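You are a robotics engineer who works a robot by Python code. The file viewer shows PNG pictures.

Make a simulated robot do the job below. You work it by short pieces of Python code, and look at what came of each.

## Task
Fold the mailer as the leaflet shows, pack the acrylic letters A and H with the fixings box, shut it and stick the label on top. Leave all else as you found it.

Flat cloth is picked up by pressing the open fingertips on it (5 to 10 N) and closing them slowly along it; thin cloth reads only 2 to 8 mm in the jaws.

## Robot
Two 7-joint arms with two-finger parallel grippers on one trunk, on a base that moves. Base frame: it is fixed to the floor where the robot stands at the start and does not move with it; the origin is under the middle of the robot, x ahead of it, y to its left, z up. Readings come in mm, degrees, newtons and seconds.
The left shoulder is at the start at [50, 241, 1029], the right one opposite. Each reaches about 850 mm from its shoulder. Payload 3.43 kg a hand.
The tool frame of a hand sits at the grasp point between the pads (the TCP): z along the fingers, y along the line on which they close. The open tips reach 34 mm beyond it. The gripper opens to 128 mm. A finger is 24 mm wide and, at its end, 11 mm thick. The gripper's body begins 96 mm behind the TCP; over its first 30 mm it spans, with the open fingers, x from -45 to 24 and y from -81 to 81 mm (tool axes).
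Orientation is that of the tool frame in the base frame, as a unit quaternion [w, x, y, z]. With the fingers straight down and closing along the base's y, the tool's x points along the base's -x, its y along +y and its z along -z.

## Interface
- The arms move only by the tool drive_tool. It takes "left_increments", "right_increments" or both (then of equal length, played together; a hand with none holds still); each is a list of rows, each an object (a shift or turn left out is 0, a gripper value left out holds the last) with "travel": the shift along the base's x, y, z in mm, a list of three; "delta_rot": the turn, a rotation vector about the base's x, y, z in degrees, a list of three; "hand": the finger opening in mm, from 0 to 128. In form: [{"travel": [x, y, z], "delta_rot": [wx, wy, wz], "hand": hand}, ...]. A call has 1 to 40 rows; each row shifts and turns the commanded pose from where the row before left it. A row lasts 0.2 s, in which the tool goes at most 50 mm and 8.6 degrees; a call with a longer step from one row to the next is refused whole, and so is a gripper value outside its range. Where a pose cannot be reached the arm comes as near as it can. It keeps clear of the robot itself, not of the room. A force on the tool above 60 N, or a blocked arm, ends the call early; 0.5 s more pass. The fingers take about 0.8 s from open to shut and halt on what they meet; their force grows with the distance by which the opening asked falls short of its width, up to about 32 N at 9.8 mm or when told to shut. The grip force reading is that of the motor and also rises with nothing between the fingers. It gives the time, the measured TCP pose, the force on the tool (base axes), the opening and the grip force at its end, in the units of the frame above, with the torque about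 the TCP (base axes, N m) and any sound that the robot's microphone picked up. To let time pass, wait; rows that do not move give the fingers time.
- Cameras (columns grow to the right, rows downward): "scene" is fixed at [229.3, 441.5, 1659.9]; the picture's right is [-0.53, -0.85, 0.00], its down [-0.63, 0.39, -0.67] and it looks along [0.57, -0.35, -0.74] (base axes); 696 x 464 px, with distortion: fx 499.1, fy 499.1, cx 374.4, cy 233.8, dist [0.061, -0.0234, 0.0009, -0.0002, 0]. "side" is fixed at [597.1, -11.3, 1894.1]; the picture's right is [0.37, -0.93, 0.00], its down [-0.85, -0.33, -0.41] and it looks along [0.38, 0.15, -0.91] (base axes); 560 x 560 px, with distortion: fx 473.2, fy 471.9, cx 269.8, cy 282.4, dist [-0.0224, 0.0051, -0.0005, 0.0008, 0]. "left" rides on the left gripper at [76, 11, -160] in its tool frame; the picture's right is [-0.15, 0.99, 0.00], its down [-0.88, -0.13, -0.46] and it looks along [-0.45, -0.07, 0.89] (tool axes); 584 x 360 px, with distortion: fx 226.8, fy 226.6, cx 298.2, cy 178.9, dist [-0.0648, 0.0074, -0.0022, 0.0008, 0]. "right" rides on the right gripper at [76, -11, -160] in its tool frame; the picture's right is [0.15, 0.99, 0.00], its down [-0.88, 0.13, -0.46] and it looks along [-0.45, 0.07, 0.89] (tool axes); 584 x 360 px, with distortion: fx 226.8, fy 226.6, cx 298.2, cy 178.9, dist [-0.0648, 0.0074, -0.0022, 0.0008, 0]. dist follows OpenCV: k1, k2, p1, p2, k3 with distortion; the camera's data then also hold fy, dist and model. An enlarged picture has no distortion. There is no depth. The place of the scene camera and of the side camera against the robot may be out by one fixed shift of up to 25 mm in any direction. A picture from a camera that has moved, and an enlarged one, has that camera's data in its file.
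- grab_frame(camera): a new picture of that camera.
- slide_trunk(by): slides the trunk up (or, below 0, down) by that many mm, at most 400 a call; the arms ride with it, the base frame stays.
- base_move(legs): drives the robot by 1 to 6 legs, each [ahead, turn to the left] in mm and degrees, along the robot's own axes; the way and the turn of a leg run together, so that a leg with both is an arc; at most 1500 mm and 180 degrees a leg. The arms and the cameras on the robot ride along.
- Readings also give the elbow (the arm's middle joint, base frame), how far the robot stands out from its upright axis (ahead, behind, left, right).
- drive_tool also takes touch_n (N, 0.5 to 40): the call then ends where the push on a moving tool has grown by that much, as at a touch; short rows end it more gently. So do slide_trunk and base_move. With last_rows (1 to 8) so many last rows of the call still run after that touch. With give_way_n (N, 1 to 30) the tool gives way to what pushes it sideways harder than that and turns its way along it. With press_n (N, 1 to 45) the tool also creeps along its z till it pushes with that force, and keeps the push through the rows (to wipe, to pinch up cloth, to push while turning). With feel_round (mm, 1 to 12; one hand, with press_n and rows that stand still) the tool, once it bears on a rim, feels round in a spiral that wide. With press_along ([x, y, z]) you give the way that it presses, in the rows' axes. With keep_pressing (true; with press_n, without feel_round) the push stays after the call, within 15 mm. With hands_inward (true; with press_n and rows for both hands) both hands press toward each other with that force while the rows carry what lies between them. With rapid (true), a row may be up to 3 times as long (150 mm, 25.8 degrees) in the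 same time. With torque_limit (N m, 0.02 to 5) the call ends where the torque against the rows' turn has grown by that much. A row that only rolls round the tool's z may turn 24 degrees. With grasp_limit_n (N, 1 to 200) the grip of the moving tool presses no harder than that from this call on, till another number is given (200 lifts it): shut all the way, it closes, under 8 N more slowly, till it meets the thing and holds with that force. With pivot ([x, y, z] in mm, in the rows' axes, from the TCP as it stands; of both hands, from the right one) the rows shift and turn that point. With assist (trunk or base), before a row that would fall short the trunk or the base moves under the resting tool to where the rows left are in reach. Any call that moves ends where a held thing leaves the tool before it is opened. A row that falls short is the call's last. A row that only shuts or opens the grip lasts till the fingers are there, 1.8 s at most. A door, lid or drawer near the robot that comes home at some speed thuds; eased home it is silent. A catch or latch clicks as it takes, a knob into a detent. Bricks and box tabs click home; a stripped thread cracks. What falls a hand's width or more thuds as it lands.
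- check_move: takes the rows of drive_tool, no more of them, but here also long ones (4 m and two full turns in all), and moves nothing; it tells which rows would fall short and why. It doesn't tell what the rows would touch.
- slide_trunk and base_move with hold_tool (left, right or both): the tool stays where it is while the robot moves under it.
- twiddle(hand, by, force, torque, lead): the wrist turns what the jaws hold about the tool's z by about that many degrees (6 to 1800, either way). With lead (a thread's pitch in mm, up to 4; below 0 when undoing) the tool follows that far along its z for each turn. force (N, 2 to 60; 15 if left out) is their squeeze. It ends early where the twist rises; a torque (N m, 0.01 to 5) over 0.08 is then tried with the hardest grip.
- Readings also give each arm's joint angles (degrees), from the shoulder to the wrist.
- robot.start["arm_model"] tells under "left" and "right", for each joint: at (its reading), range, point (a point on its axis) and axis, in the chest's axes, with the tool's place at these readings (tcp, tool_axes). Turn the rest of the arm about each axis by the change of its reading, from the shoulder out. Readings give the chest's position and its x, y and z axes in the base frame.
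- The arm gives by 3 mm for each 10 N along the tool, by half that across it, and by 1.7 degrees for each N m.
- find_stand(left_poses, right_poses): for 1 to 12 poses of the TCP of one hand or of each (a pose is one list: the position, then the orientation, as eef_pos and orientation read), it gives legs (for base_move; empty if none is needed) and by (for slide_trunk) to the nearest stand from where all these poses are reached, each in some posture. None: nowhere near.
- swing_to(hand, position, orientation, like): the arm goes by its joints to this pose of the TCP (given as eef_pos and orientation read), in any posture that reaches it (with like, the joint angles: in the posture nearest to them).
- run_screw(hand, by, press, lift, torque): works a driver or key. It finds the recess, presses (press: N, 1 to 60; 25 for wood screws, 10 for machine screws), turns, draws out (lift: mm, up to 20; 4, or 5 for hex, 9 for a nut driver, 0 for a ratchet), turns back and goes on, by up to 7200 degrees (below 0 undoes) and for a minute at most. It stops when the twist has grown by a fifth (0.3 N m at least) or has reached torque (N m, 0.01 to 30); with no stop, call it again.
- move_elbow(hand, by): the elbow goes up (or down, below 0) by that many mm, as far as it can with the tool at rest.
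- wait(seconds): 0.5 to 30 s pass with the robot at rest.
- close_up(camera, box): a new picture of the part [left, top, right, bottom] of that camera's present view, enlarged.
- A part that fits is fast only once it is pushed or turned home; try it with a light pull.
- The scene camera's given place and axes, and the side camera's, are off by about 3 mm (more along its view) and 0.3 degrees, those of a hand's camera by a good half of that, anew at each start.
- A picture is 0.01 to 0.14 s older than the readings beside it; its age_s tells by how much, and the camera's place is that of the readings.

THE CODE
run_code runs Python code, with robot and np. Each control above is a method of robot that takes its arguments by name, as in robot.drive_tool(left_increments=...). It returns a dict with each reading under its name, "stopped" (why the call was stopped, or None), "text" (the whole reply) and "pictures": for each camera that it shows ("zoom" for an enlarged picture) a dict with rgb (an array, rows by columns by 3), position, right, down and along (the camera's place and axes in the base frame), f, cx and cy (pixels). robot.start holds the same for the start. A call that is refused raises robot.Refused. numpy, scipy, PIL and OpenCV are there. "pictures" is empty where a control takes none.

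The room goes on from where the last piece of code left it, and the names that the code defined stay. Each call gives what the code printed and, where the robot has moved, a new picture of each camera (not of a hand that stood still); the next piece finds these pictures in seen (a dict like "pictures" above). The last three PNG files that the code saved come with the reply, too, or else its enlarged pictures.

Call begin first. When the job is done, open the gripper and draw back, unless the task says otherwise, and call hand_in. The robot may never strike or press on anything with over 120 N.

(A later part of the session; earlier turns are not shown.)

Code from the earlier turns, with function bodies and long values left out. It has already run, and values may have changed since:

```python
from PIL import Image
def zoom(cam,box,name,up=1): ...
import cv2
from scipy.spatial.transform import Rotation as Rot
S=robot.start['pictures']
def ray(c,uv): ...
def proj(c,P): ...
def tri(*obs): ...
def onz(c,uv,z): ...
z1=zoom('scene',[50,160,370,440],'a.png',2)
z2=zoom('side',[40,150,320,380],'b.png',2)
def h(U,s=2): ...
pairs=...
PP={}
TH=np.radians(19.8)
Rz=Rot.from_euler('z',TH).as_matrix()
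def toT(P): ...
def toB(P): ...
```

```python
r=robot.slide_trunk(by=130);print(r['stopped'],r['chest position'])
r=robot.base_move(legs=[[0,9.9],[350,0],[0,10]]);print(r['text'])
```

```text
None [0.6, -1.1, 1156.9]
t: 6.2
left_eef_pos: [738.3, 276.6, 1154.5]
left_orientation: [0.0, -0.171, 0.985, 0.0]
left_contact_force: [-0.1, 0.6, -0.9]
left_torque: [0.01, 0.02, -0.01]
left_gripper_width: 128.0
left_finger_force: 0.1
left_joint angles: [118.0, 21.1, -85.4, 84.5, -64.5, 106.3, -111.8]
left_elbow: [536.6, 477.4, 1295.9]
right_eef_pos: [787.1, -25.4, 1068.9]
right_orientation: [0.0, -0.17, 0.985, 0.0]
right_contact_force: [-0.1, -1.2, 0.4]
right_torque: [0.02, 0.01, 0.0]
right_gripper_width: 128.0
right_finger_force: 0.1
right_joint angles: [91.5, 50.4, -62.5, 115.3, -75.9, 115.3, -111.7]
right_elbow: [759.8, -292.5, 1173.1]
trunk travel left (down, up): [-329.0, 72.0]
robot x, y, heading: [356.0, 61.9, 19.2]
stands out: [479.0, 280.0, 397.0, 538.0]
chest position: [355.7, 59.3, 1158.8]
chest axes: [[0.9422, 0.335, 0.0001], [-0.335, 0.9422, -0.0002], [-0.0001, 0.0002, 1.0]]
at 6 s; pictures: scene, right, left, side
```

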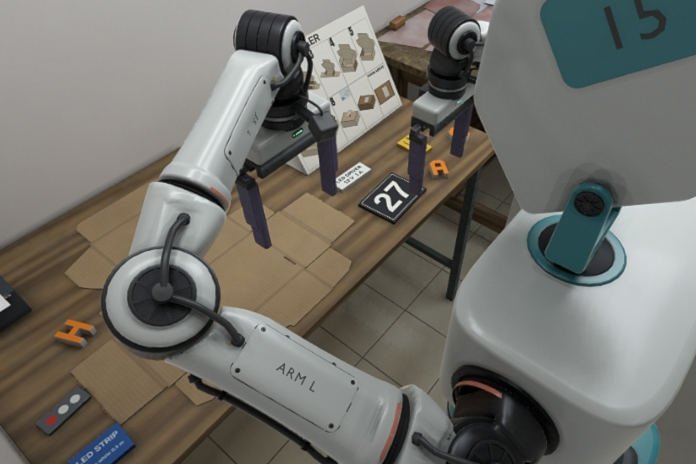

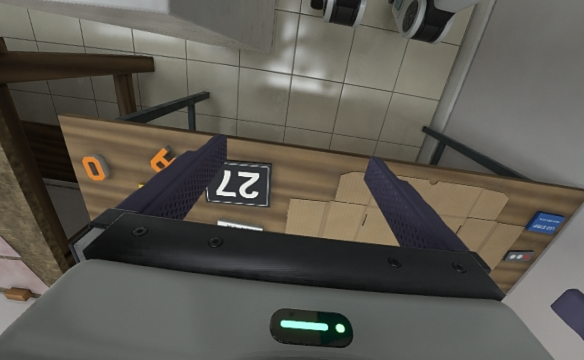

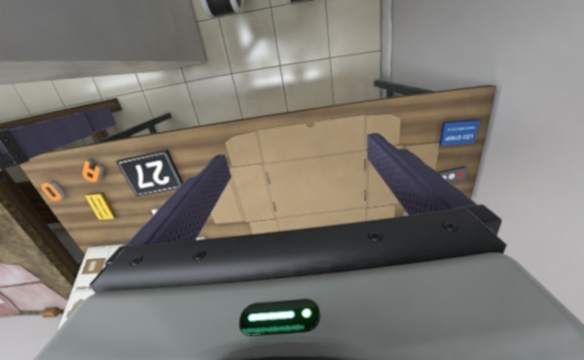

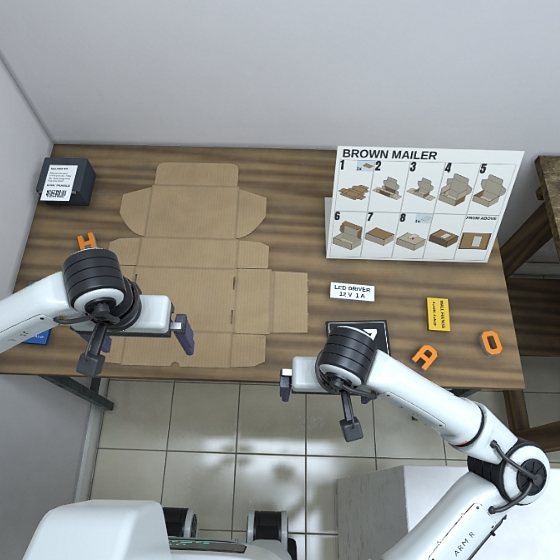

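```python
from scipy.spatial.transform import Slerp
ST={'r':r}
def upd(r):
    if 'left_eef_pos' in r: ST['r']=r
    return r
def pose(hd,r=None):
    r=r or ST['r'];q=r[hd+'_orientation']
    return toT(r[hd+'_eef_pos']), Rz.T@Rot.from_quat([q[1],q[2],q[3],q[0]]).as_matrix()
def ori(z,y):
    z=np.array(z,float);z/=np.linalg.norm(z);y=np.array(y,float);y-=z*(y@z);y/=np.linalg.norm(y)
    return np.stack([np.cross(y,z),y,z],1)
def rot(ax,deg):
    a={'x':[1,0,0],'y':[0,1,0],'z':[0,0,1]}[ax] if isinstance(ax,str) else ax
    a=np.array(a,float);return Rot.from_rotvec(a/np.linalg.norm(a)*np.radians(deg)).as_matrix()
DOWN=ori([0,0,-1],[0,1,0])
def quatB(R):
    q=Rot.from_matrix(Rz@R).as_quat();return [q[3],q[0],q[1],q[2]]
def show(r=None):
    r=r or ST['r']
    print('t',r.get('t'),'stopped:',r['stopped'])
    for hd in('left','right'):
        if hd+'_eef_pos' not in r: continue
        P,R=pose(hd,r)
        print(' ',hd,'P',P,'z',np.array2string(R[:,2],precision=2),'y',np.array2string(R[:,1],precision=2),'F',toT(r[hd+'_contact_force']),'w',r[hd+'_gripper_width'],'gf',r[hd+'_finger_force'],'elb',toT(r[hd+'_elbow']).round(),'q',np.round(r[hd+'_joint angles']).astype(int))
    extra(r)
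KNOWN=('t:','left_','right_','trunk travel','robot x','stands out','chest ')
def extra(r):
    for l in r['text'].split('\n'):
        if not l.startswith(KNOWN): print('  >>',l)
def seg(P0,R0,P1,R1,n):
    rv=Rot.from_matrix(R1@R0.T).as_rotvec()
    return [(P0+(P1-P0)*(i+1)/n,Rot.from_rotvec(rv*(i+1)/n).as_matrix()@R0) for i in range(n)]
def nrows(P0,R0,P1,R1,step,astep):
    return max(1,int(np.ceil(max(np.linalg.norm(P1-P0)/step,np.degrees(Rot.from_matrix(R1@R0.T).magnitude())/astep))))
def torows(P0,R0,poses,ws=None):
    rows=[]
    for i,(P,R) in enumerate(poses):
        row={'travel':toB(P-P0).tolist(),'delta_rot':toB(np.degrees(Rot.from_matrix(R@R0.T).as_rotvec())).tolist()}
        if ws is not None and ws[i] is not None: row['hand']=float(ws[i])
        rows.append(row);P0,R0=P,R
    return rows
def plan(hd,wps,step=35,astep=7,start=None):
    P0,R0=start or pose(hd);P,R=P0,R0;poses=[];ws=[]
    for wp in wps:
        P1=P if wp[0] is None else np.array(wp[0],float);R1=R if len(wp)<2 or wp[1] is None else wp[1];w=wp[2] if len(wp)>2 else None
        s=seg(P,R,P1,R1,nrows(P,R,P1,R1,step,astep));poses+=s;ws+=[w]*len(s);P,R=P1,R1
    return torows(P0,R0,poses,ws)
def run(L=None,R=None,quiet=False,**kw):
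    n=max(len(L or []),len(R or []))
    Z={'travel':[0,0,0],'delta_rot':[0,0,0]}
    if L: L=L+[dict(Z) for _ in range(n-len(L))]
    if R: R=R+[dict(Z) for _ in range(n-len(R))]
    for i in range(0,n,40):
        a={}
        if L:a['left_increments']=L[i:i+40]
        if R:a['right_increments']=R[i:i+40]
        r=upd(robot.drive_tool(**a,**kw))
        if r['stopped']: break
    if not quiet: show(r)
    return r
def go(hd,wps,step=35,astep=7,quiet=False,**kw):
    rows=plan(hd,wps,step,astep)
    return run(**{('L' if hd=='left' else 'R'):rows},quiet=quiet,**kw)
def chk(hd,wps):
    rows=plan(hd,wps,60,12)[:40]
    r=robot.check_move(**{hd+'_increments':rows});print(r['text'])
def camT(c):
    d=dict(c)
    for k in('position','right','down','along'): d[k]=toT(c[k])
    return d
def grab(cam,name=None,up=2):
    c=robot.grab_frame(camera=cam)['pictures'][cam]
    if name: im=Image.fromarray(c['rgb']);im.resize((int(im.width*up),int(im.height*up)),Image.LANCZOS).save(name)
    return camT(c)
def zm(cam,box,name,up=1): return camT(zoom(cam,[int(b) for b in box],name,up))
r=upd(robot.base_move(legs=[[150,0]]));show()
print(toT([*r['robot x, y, heading'][:2],0]),r['robot x, y, heading'][2])
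run(L=plan('left',[([960,130,980],DOWN)]),R=plan('right',[([960,-150,980],DOWN)]))
cl=grab('left','a.png');cr=grab('right','b.png')
```

```text
t 7.8 stopped: None
  left P [ 930.4    9.6 1155. ] z [ 0.  0. -1.] y [0. 1. 0.] F [0.9 0.4 0. ] w 128.0 gf 0.0 elb [ 806.  266. 1297.] q [ 118   21  -85   84  -64  106 -112]
  right P [ 873.7 -292.4 1070.1] z [ 0.  0. -1.] y [0. 1. 0.] F [-0.4 -0.1 -0.3] w 128.0 gf 0.1 elb [ 759. -534. 1173.] q [  92   50  -62  115  -76  115 -112]
[494.4 -63.8   0. ] 19.6
t 9.7 stopped: None
  left P [960.8 129.5 977.7] z [-0. -0. -1.] y [ 0.  1. -0.] F [ 1.1 -1.  -0.5] w 128.0 gf 0.0 elb [ 785.  372. 1213.] q [ 104   43  -98  101  -80   89 -123]
  right P [ 959.5 -149.5  977.9] z [ 0.  0. -1.] y [0. 1. 0.] F [-0.7 -0.8  0.4] w 128.0 gf 0.1 elb [ 834. -419. 1186.] q [  94   25  -86   94  -86   95 -111]
  >> left joints allow a turn about the tool's z of: [50.0, -310.0]
  >> right joints allow a turn about the tool's z of: [280.0, -60.0]
at 10 s; pictures: scene, right, left, side, a.png, b.png
```

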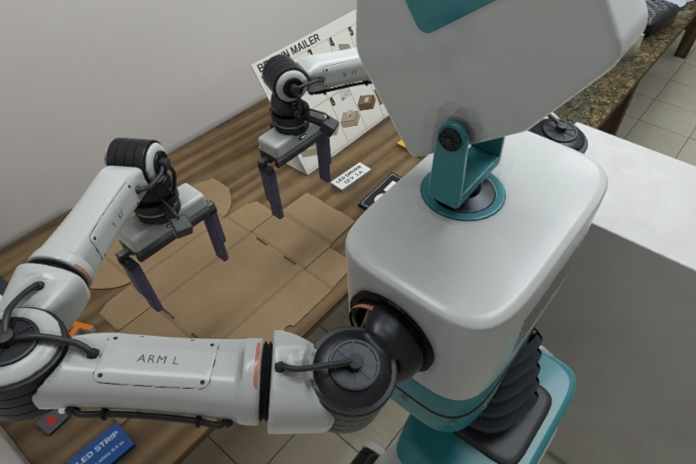

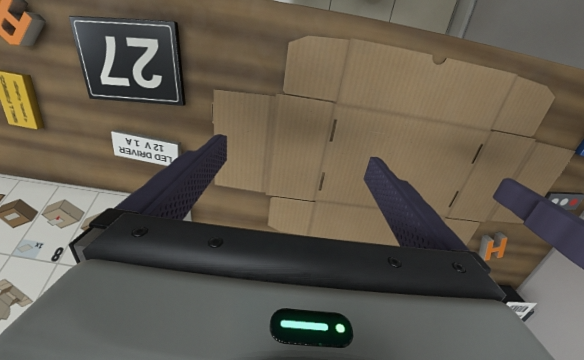

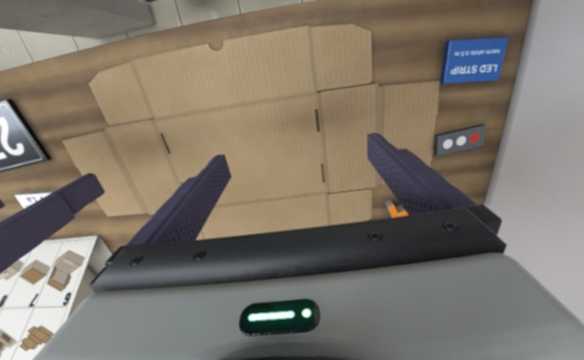

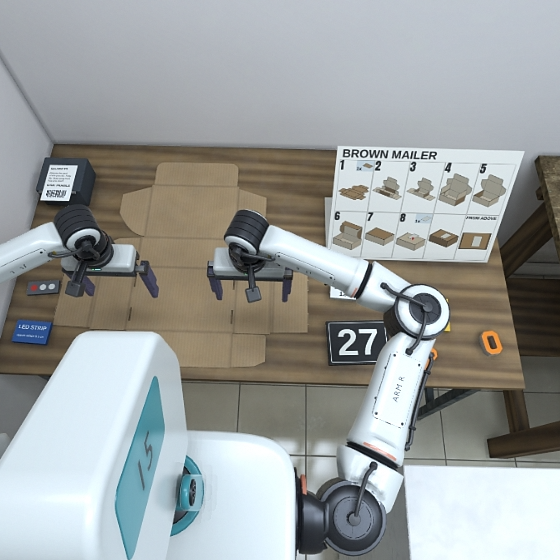

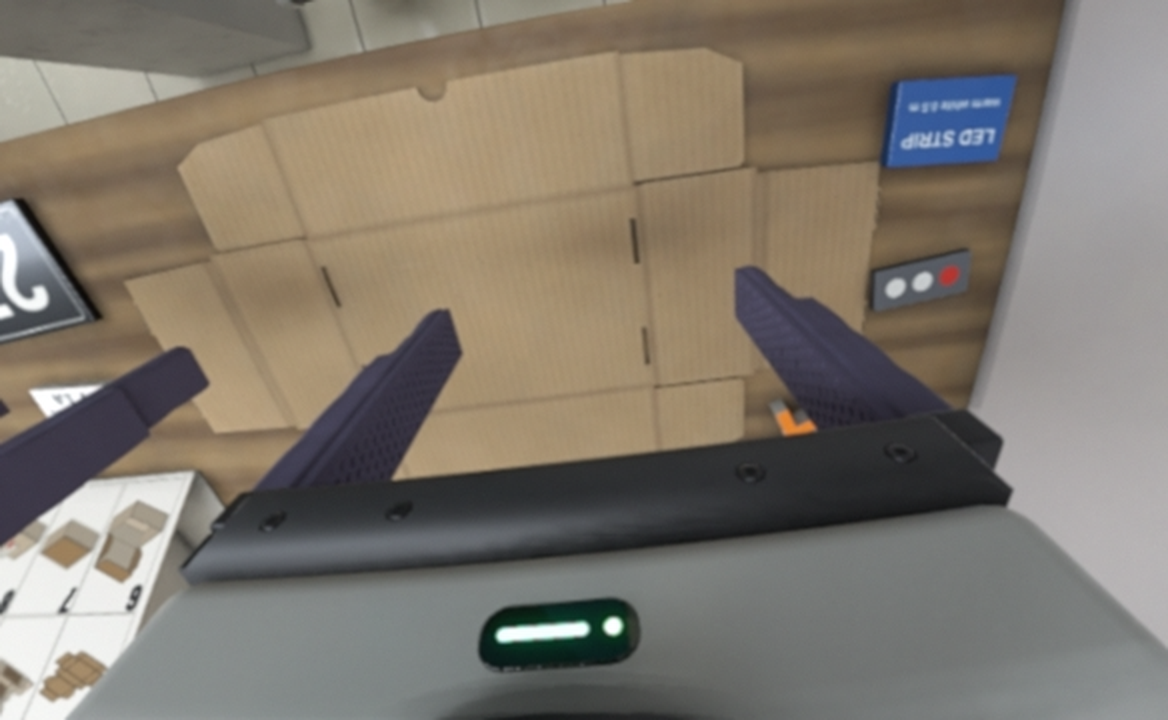

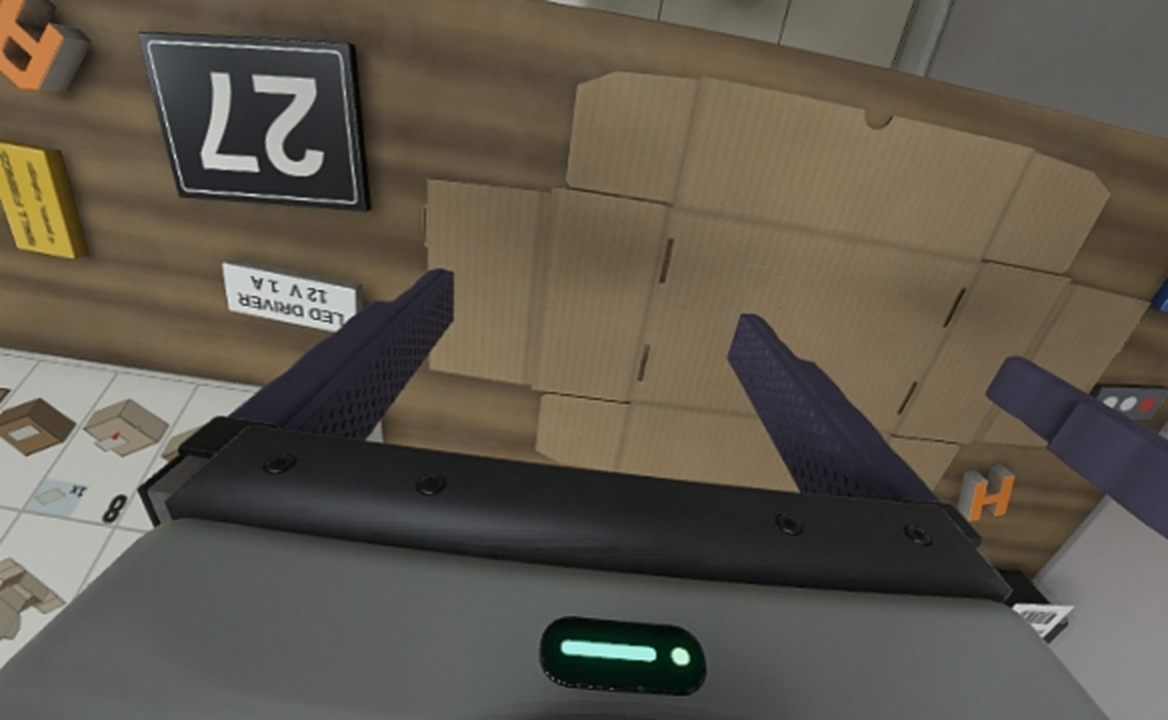

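```python
for k,a,b in [('baseFL',(636,184),(983,260)),('baseFR',(304,238),(672,204)),('baseBL',(654,386),(892,435)),('sideR_F',(125,281),(428,180)),('sideR_B',(213,431),(430,369)),('frontL',(617,52),(1033,150)),('frontR',(265,120),(700,77)),('sideL_F',(879,162),(1150,302))]:
    P,e=tri((cl,h(a)),(cr,h(b)));print(k,P,e,P-toT(PP[k]))
for p in [(1065,0),(1020,200),(975,400)]: print(onz(cl,h(p),778))
zm('scene',[110,200,240,320],'a.png',1.5)
zm('right',[480,160,584,260],'b.png',1.5)
zm('left',[0,160,120,260],'c.png',1.5)
```

```text
baseFL [926.7 162.9 786.1] [1.0, 1.0] [4.3 7.8 5.4]
baseFR [924.5 -98.6 787.7] [1.0, 1.0] [ 1.8 14.3  8.8]
baseBL [1099.6  159.7  788.5] [2.2, 2.2] [-0.8  5.2  8.4]
sideR_F [ 932.1 -279.   785.2] [1.9, 1.9] [ 1.9 15.4  7.6]
sideR_B [1088.4 -278.4  789.8] [2.3, 2.3] [-5.5 17.1 13.8]
frontL [842.3 160.1 786.5] [1.4, 1.4] [5.9 7.2 7.3]
frontR [839.7 -96.2 781.7] [1.4, 1.4] [ 2.5 13.1  4.2]
sideL_F [935.1 340.  788.5] [0.9, 0.9] [5.8 3.3 3.9]
[845.  467.8 778. ]
[978.2 465.9 778. ]
[1168.3  471.2  778. ]
at 10 s; pictures: a.png, b.png, c.png
```

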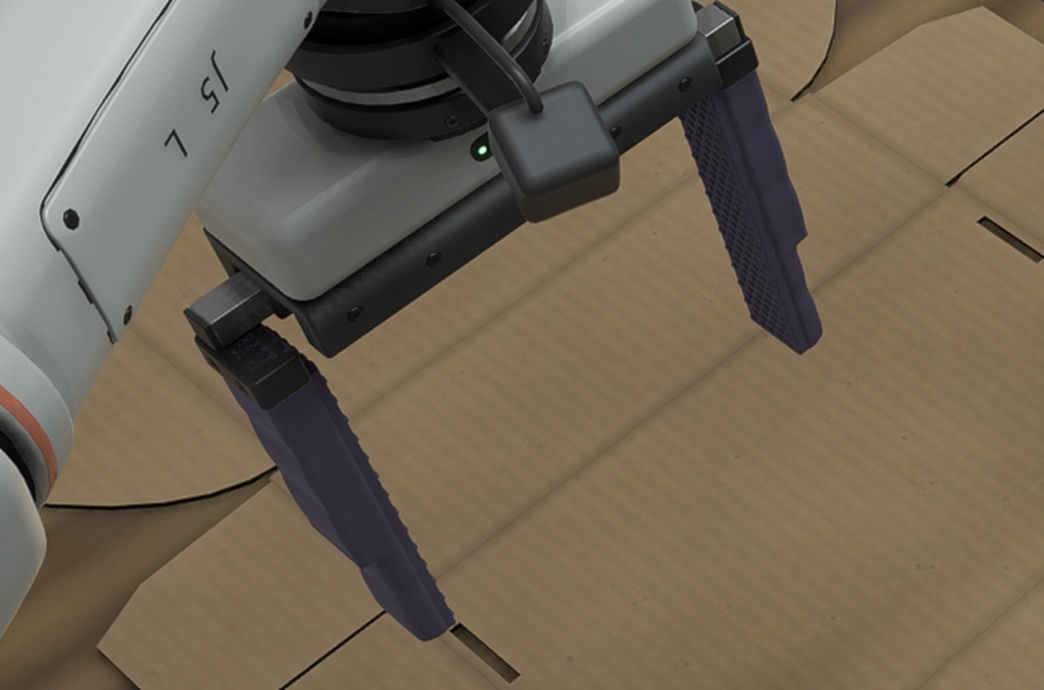

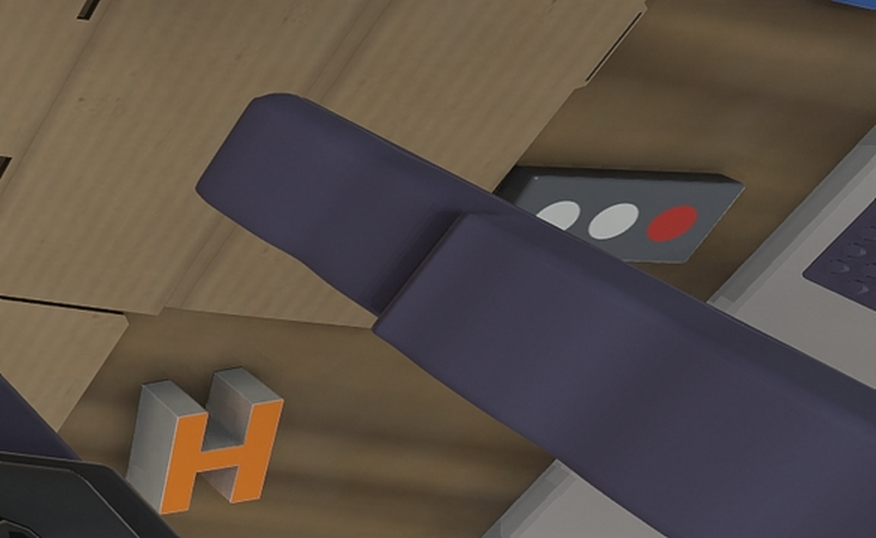

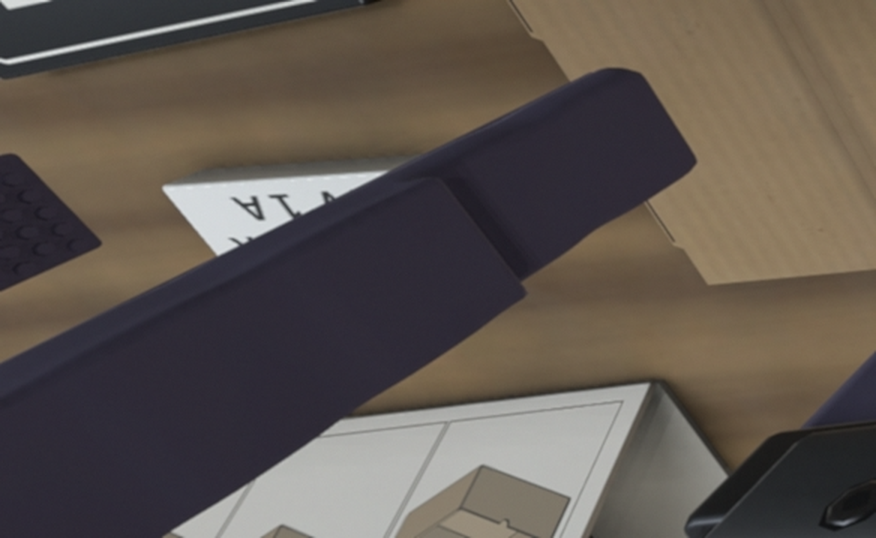

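```python
run(L=plan('left',[([1000,60,850],DOWN,0)]),R=plan('right',[([870,-250,850],DOWN,0)]))
go('left',[([1000,60,800],DOWN)],step=3,touch_n=3)
go('right',[([870,-250,800],DOWN)],step=3,touch_n=3)
```

```text
t 11.3 stopped: None
  left P [1001.7   60.1  849.9] z [ 0. -0. -1.] y [ 0.  1. -0.] F [ 0.7 -0.2  0.4] w 0.0 gf 25.1 elb [ 834.  299. 1160.] q [  91   27 -104   86  -88   76 -121]
  right P [ 871.1 -248.7  852.8] z [ 0. -0. -1.] y [-0.  1. -0.] F [-0.5 -0.4 -0.9] w 0.0 gf 25.1 elb [ 763. -525. 1128.] q [  82   49  -95  121 -100   83 -108]
  >> left joints allow a turn about the tool's z of: [50.0, -290.0]
  >> right joints allow a turn about the tool's z of: [280.0, -60.0]
t 14.7 stopped: stopped in row 15 (left hand): the force on the tool changed by as much as was asked; the commanded pose now lies on the row's line, as far along as the tool got
  left P [1000.3   61.8  819.3] z [ 0. -0. -1.] y [ 0.  1. -0.] F [-0.2 -0.   0.1] w 0.0 gf 25.3 elb [ 838.  294. 1141.] q [  87   26 -106   85  -91   73 -121]
  right P [ 871.1 -248.5  853.3] z [ 0. -0. -1.] y [-0.  1. -0.] F [-0.5 -0.2  0.6] w 0.0 gf 25.1 elb [ 762. -528. 1127.] q [  82   49  -95  121 -100   83 -108]
  >> left joints allow a turn about the tool's z of: [50.0, -290.0]
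  >> stopped in row 15 (left hand): the force on the tool changed by as much as was asked; the commanded pose now lies on the row's line, as far along as the tool got
t 18.2 stopped: stopped in row 15 (right hand): the force on the tool changed by as much as was asked; the commanded pose now lies on the row's line, as far along as the tool got
  left P [999.8  62.4 817.5] z [ 0. -0. -1.] y [ 0.  1. -0.] F [ 0.5 -0.1  0.8] w 0.0 gf 24.8 elb [ 834.  299. 1140.] q [  88   27 -106   85  -91   73 -121]
  right P [ 870.3 -249.1  814.8] z [ 0. -0. -1.] y [-0.  1. -0.] F [-0.1 -0.7  0.8] w 0.0 gf 25.4 elb [ 765. -520. 1110.] q [  78   48  -98  118 -105   79 -108]
  >> right joints allow a turn about the tool's z of: [300.0, -60.0]
  >> stopped in row 15 (right hand): the force on the tool changed by as much as was asked; the commanded pose now lies on the row's line, as far along as the tool got
at 18 s; pictures: scene, right, left, side
```

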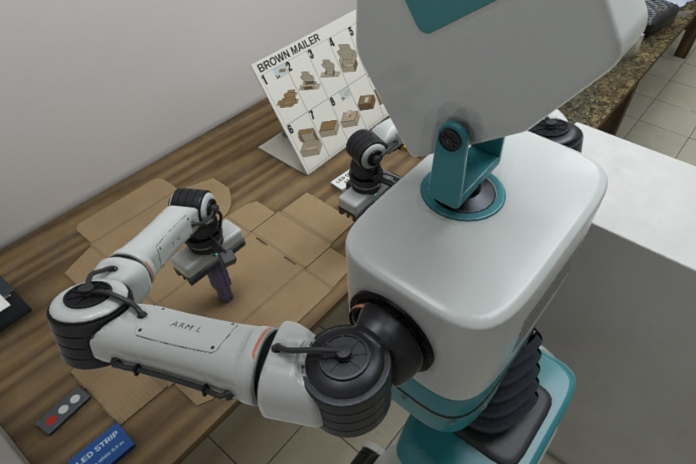

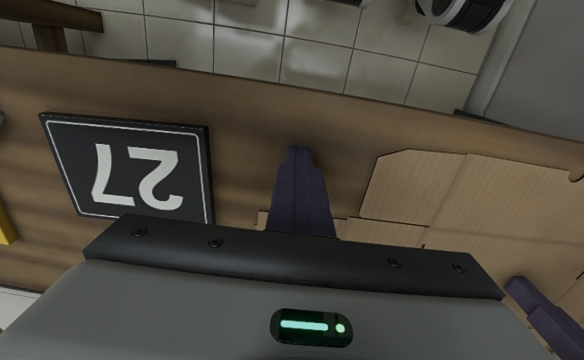

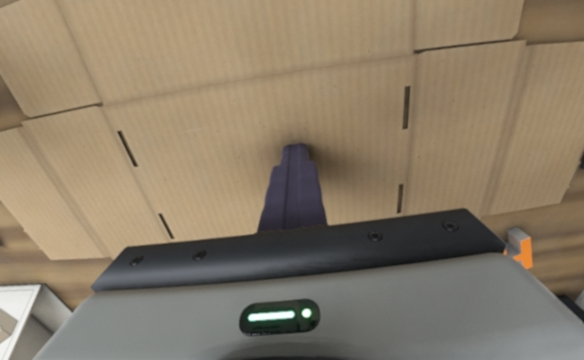

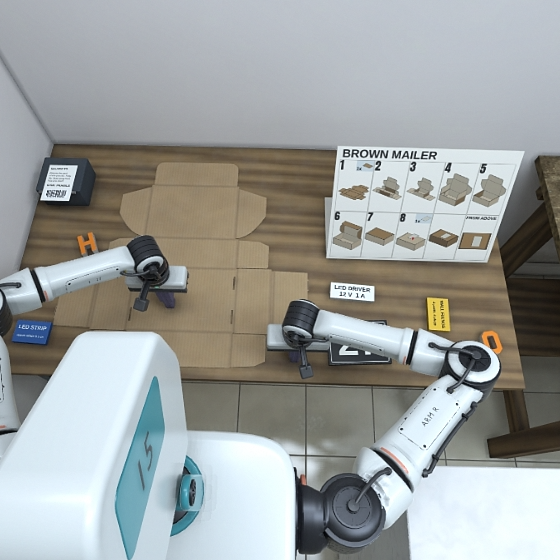

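```python
Z0={'travel':[0,0,0],'delta_rot':[0,0,0]}
def still(n,w=None): return [dict(Z0) if w is None else dict(Z0,hand=w) for _ in range(n)]
run(L=still(6),press_n=6,keep_pressing=True)
run(R=still(6),press_n=4)
c1=zm('right',[340,120,584,280],'a.png',2)
c2=zm('scene',[50,160,370,440],'b.png',2)
cl=grab('left','c.png')
```

```text
t 19.6 stopped: None
  left P [999.7  62.3 817.4] z [ 0. -0. -1.] y [ 0.  1. -0.] F [-1.7  0.9  6.2] w 0.0 gf 24.6 elb [ 834.  298. 1142.] q [  87   26 -106   85  -91   73 -121]
  right P [ 869.9 -249.1  814.9] z [ 0. -0. -1.] y [-0.  1. -0.] F [-0.1  0.8  0.2] w 0.0 gf 24.6 elb [ 765. -520. 1110.] q [  78   48  -98  118 -105   79 -108]
  >> left joints allow a turn about the tool's z of: [50.0, -290.0]
t 21.0 stopped: None
  left P [999.7  62.3 817.4] z [ 0. -0. -1.] y [ 0.  1. -0.] F [-0.9  0.7  6. ] w 0.0 gf 24.6 elb [ 834.  298. 1142.] q [  87   26 -106   85  -91   73 -121]
  right P [ 870.2 -249.3  814.8] z [ 0. -0. -1.] y [-0.  1. -0.] F [ 0.5 -0.6  3.9] w 0.0 gf 24.6 elb [ 762. -523. 1110.] q [  78   48  -98  118 -105   79 -108]
  >> right joints allow a turn about the tool's z of: [300.0, -60.0]
at 21 s; pictures: scene, side, a.png, b.png, c.png
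```

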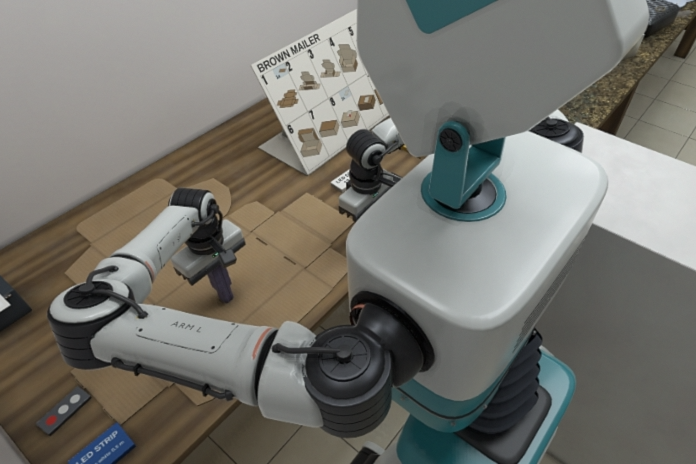

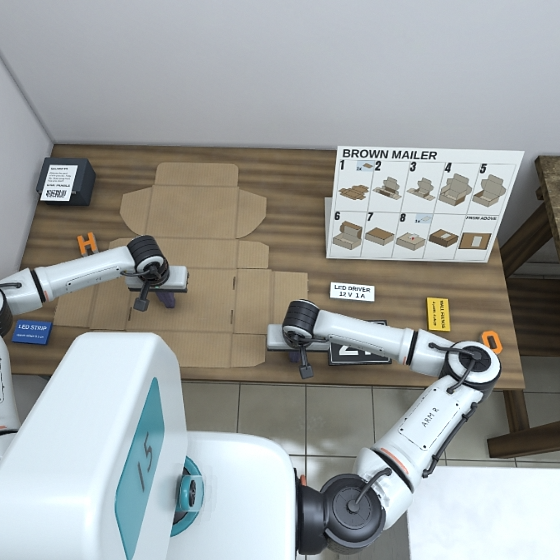

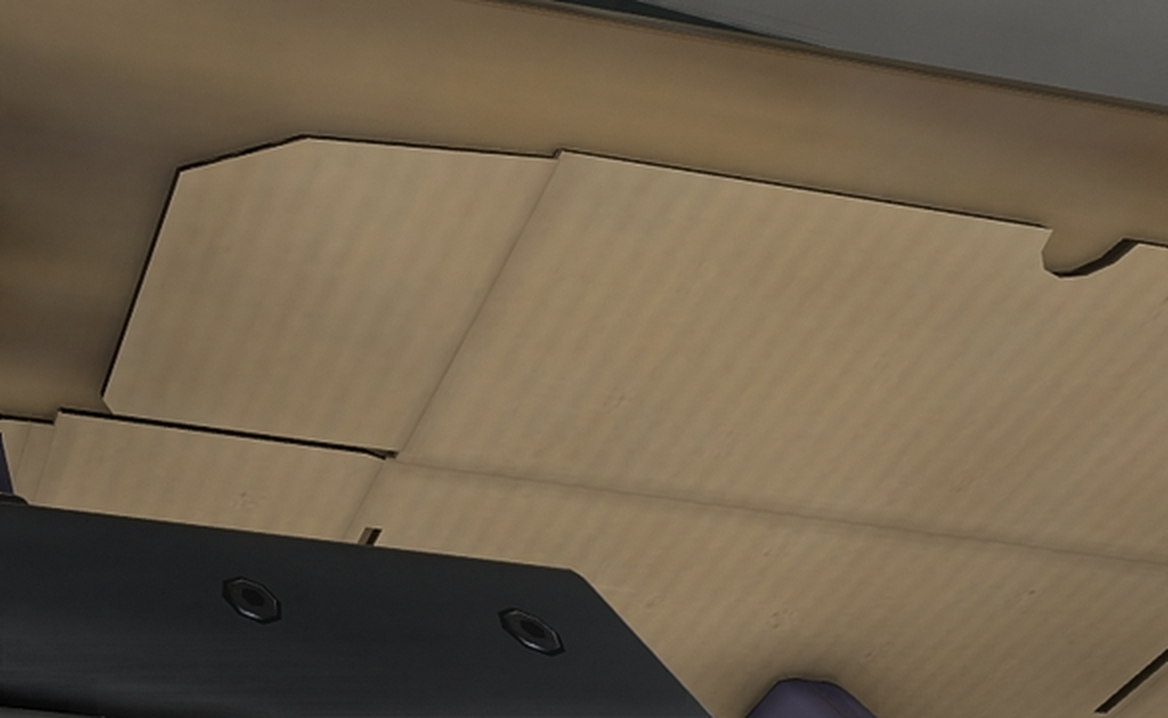

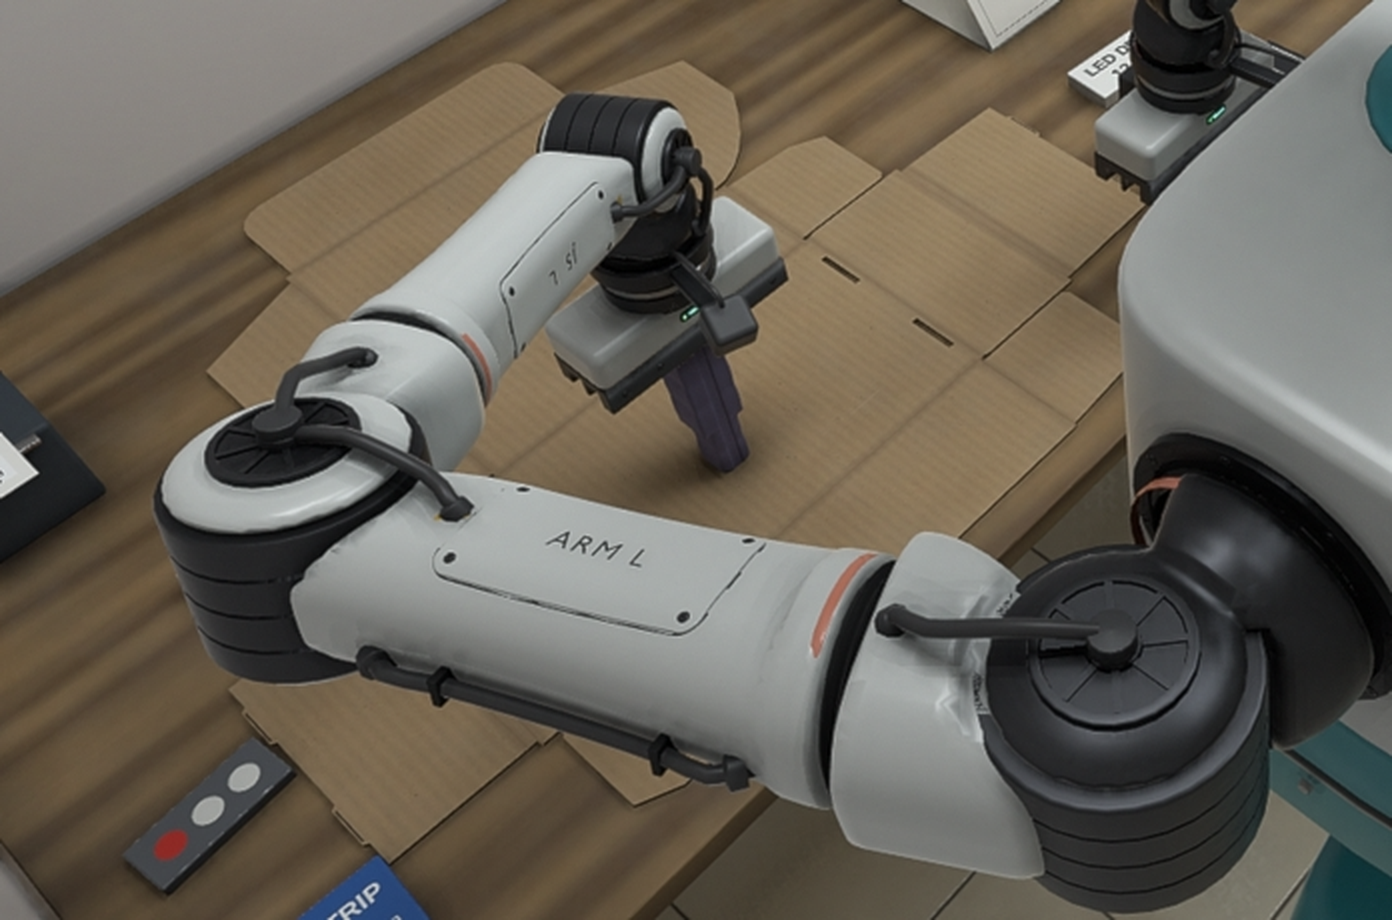

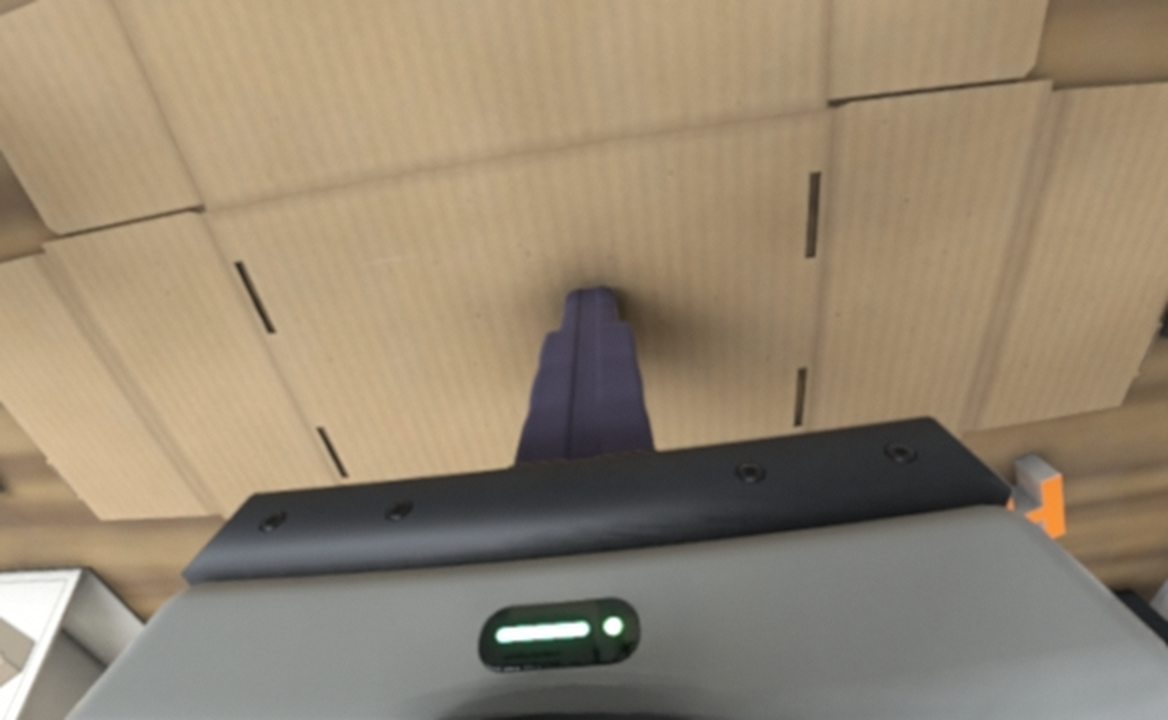

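```python
ZC=783
for k,p in dict(baseFL=(830,105),baseFR=(203,209),slotFL0=(815,172),slotFL1=(810,257),slotBL0=(802,368),slotBL1=(799,425),slotFR0=(238,262),slotFR1=(271,332),slotBR0=(320,427),slotBR1=(344,476),sideLtopF=(1053,82),sideRtopF=(42,243),sideL_B=(1122,404),sideR_B=(100,519)).items(): print('L',k,onz(cl,h(p),ZC))
for k,p in dict(baseFR=(397,457),frontR=(562,151),notchR=(1051,230),notchL=(1139,245),earA=(307,139),earB=(179,172),earC=(104,400),sideRtopF=(60,413),slotFR0=(373,529)).items(): print('R',k,onz(c1,h(p),ZC))
z1T=camT(z1);z2T=camT(z2)
for k,(a,b) in pairs.items(): print(k,onz(z1T,h(a),780),onz(z2T,h(b),780))
```

```text
L baseFL [926.  163.5 783. ]
L baseFR [924.2 -98.2 783. ]
L slotFL0 [950.  158.8 783. ]
L slotFL1 [985.2 158.6 783. ]
L slotBL0 [1041.   158.2  783. ]
L slotBL1 [1075.8  158.9  783. ]
L slotFR0 [948.6 -93.7 783. ]
L slotFR1 [983.4 -94.3 783. ]
L slotBR0 [1039.9  -94.1  783. ]
L slotBR1 [1074.4  -95.2  783. ]
L sideLtopF [927.6 252.8 783. ]
L sideRtopF [ 923.5 -187.6  783. ]
L sideL_B [1093.3  343.9  783. ]
L sideR_B [1091.2 -283.4  783. ]
R baseFR [927.7 -95.2 783. ]
R frontR [840.6 -94.9 783. ]
R notchR [841.7  26.6 783. ]
R notchL [842.1  49.8 783. ]
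R earA [ 846.5 -151.9  783. ]
R earB [ 858.3 -177.4  783. ]
R earC [ 921.6 -177.   783. ]
R sideRtopF [ 927.2 -187.1  783. ]
R slotFR0 [952.8 -91.2 783. ]
baseFL [921.8 154.6 780. ] [923.5 155.9 780. ]
baseFR [ 921.1 -112.6  780. ] [ 923.4 -112.6  780. ]
baseBL [1099.6  154.1  780. ] [1101.3  155.   780. ]
baseBR [1098.6 -111.5  780. ] [1100.8 -111.1  780. ]
sideL_B [1091.1  337.7  780. ] [1094.4  341.7  780. ]
sideL_F [932.3 336.8 780. ] [930.7 338.9 780. ]
sideR_B [1089.6 -292.8  780. ] [1092.9 -294.8  780. ]
sideR_F [ 928.8 -292.6  780. ] [ 929.2 -294.2  780. ]
lidL [1322.   222.8  780. ] [1326.2  225.   780. ]
lidR [1320.  -181.5  780. ] [1325.1 -181.1  780. ]
lidFL [1357.3  142.3  780. ] [1360.3  145.3  780. ]
lidFR [1352.4 -102.9  780. ] [1360.5 -101.1  780. ]
frontL [835.9 153.  780. ] [836.2 152.6 780. ]
frontR [ 835.4 -108.2  780. ] [ 837.  -109.4  780. ]
hingeL [1187.6  145.9  780. ] [1190.4  146.9  780. ]
hingeR [1188.6 -105.7  780. ] [1190.5 -103.9  780. ]
earFL [853.5 234.2 780. ] [854.2 236.5 780. ]
earFR [ 852.8 -190.4  780. ] [ 853.5 -191.8  780. ]
at 21 s; pictures: none, as the robot has not moved
```

```python
SH=np.array([3.5,12.5,3.])
def camT(c,fixed=False):
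    d=dict(c)
    for k in('position','right','down','along'): d[k]=toT(c[k])
    if d['position'][2]>1600: d['position']=d['position']+SH
    return d
run(L=plan('left',[([1000,62,845],DOWN),([1070,60,835],DOWN,128)]),R=plan('right',[([870,-249,850],DOWN),([822,-150,850],DOWN)]),quiet=True)
go('left',[([1070,60,820],DOWN)],step=8,quiet=True)
run(L=still(8),press_n=20,keep_pressing=True)
go('right',[([822,-10,850],DOWN),([822,-10,820],DOWN)],quiet=True)
run(R=still(6),press_n=1.5)
c1=zm('right',[200,80,400,200],'a.png',2)
```

```text
t 25.1 stopped: None
  left P [1071.4   59.9  817.3] z [ 0. -0. -1.] y [-0.01  1.   -0.  ] F [-4.6  2.7 18.4] w 127.4 gf 0.0 elb [ 850.  252. 1130.] q [  85   17 -103   61  -87   75 -136]
  right P [ 820.9 -149.   847.7] z [-0.01  0.01 -1.  ] y [0.01 1.   0.01] F [-0.2  0.3  0.3] w 0.0 gf 25.3 elb [ 814. -448. 1106.] q [  79   31  -95  123 -103   86  -88]
  >> left joints allow a turn about the tool's z of: [30.0, -310.0]
t 28.6 stopped: None
  left P [1071.4   59.9  817.3] z [ 0. -0. -1.] y [-0.  1. -0.] F [-3.7  3.1 20.3] w 127.4 gf 0.1 elb [ 850.  252. 1130.] q [  85   17 -103   61  -87   75 -136]
  right P [823.5  -9.  820.8] z [ 0.  0. -1.] y [-0.  1.  0.] F [-0.5  0.6 -0.5] w 0.0 gf 25.1 elb [ 848. -308. 1083.] q [  76    4  -96  101 -105   86  -82]
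  >> right joints allow a turn about the tool's z of: [270.0, -90.0]
at 29 s; pictures: scene, right, left, side, a.png
```

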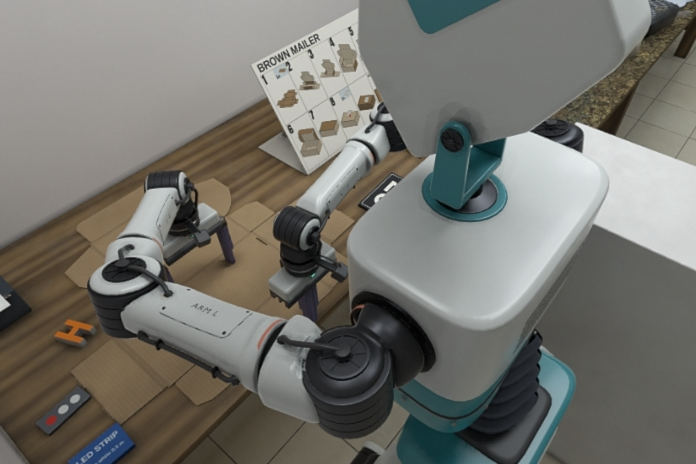

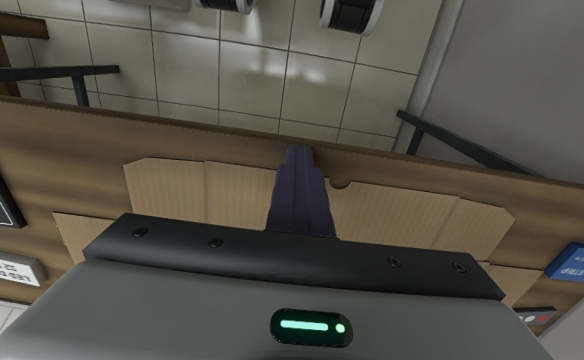

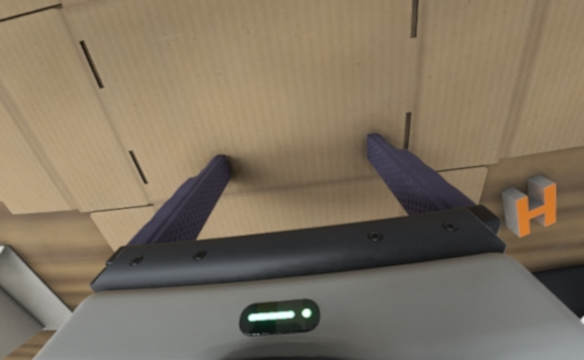

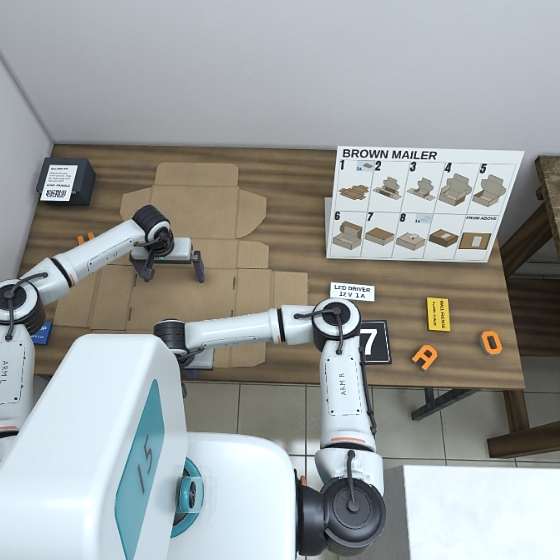

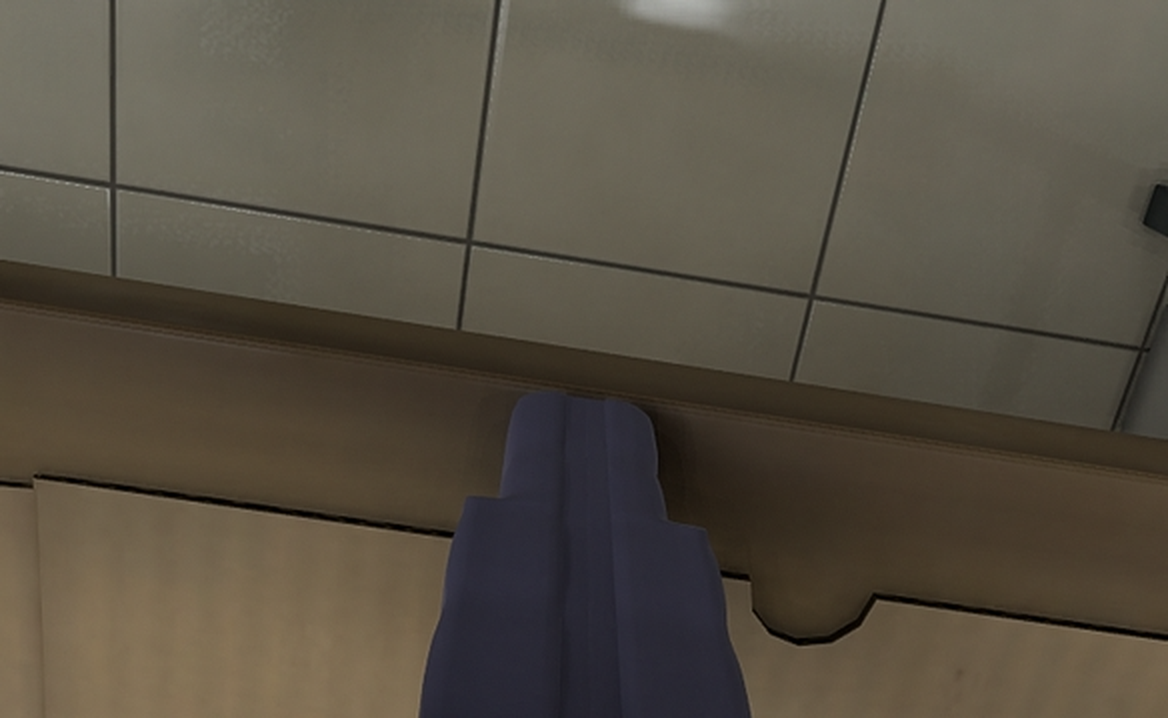

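```python
def rel(hd,d,n=1,drot=(0,0,0),w=None,**kw):
    row={'travel':(toB(d)/n).tolist(),'delta_rot':(toB(drot)/n).tolist()}
    if w is not None: row['hand']=w
    return run(**{('L' if hd=='left' else 'R'):[dict(row) for _ in range(n)]},**kw)
rel('right',[0,0,-5],2,quiet=True)
run(R=still(8),press_n=3)
rel('right',[0,0,0.8],1)
rel('right',[16,0,0],16,touch_n=5)
c1=zm('right',[200,80,400,200],'a.png',2)
```

```text
t 31.2 stopped: None
  left P [1071.4   59.9  817.3] z [ 0. -0. -1.] y [-0.  1. -0.] F [-4.5  2.6 20.1] w 127.4 gf 0.0 elb [ 850.  252. 1130.] q [  85   17 -103   61  -87   75 -136]
  right P [822.4  -9.8 813.4] z [ 0. -0. -1.] y [-0.  1. -0.] F [ 0.  -2.   3.6] w 0.0 gf 25.0 elb [ 847. -307. 1079.] q [  76    4  -97  101 -106   85  -82]
  >> right joints allow a turn about the tool's z of: [270.0, -90.0]
t 31.5 stopped: None
  left P [1071.4   59.9  817.3] z [ 0. -0. -1.] y [-0.  1. -0.] F [-3.4  2.3 19.7] w 127.4 gf 0.0 elb [ 850.  252. 1130.] q [  85   17 -103   61  -87   75 -136]
  right P [822.5  -9.9 813.4] z [ 0. -0. -1.] y [-0.  1. -0.] F [ 0.1 -0.4 -0.9] w 0.0 gf 25.0 elb [ 847. -308. 1080.] q [  76    4  -97  101 -106   85  -82]
  >> right joints allow a turn about the tool's z of: [270.0, -90.0]
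t 33.5 stopped: stopped in row 8 (right hand): the force on the tool changed by as much as was asked; the commanded pose now lies on the row's line, as far along as the tool got
  left P [1071.5   59.8  817.3] z [ 0. -0. -1.] y [-0.  1. -0.] F [-3.9  2.1 19.7] w 127.4 gf 0.0 elb [ 850.  252. 1130.] q [  85   17 -103   61  -87   75 -136]
  right P [827.3 -10.3 814.3] z [ 0. -0. -1.] y [-0.  1. -0.] F [ 0.1 -0.6  0.6] w 0.0 gf 25.3 elb [ 846. -305. 1080.] q [  76    4  -97  100 -106   85  -83]
  >> right joints allow a turn about the tool's z of: [270.0, -90.0]
  >> stopped in row 8 (right hand): the force on the tool changed by as much as was asked; the commanded pose now lies on the row's line, as far along as the tool got
at 34 s; pictures: scene, right, side, a.png
```

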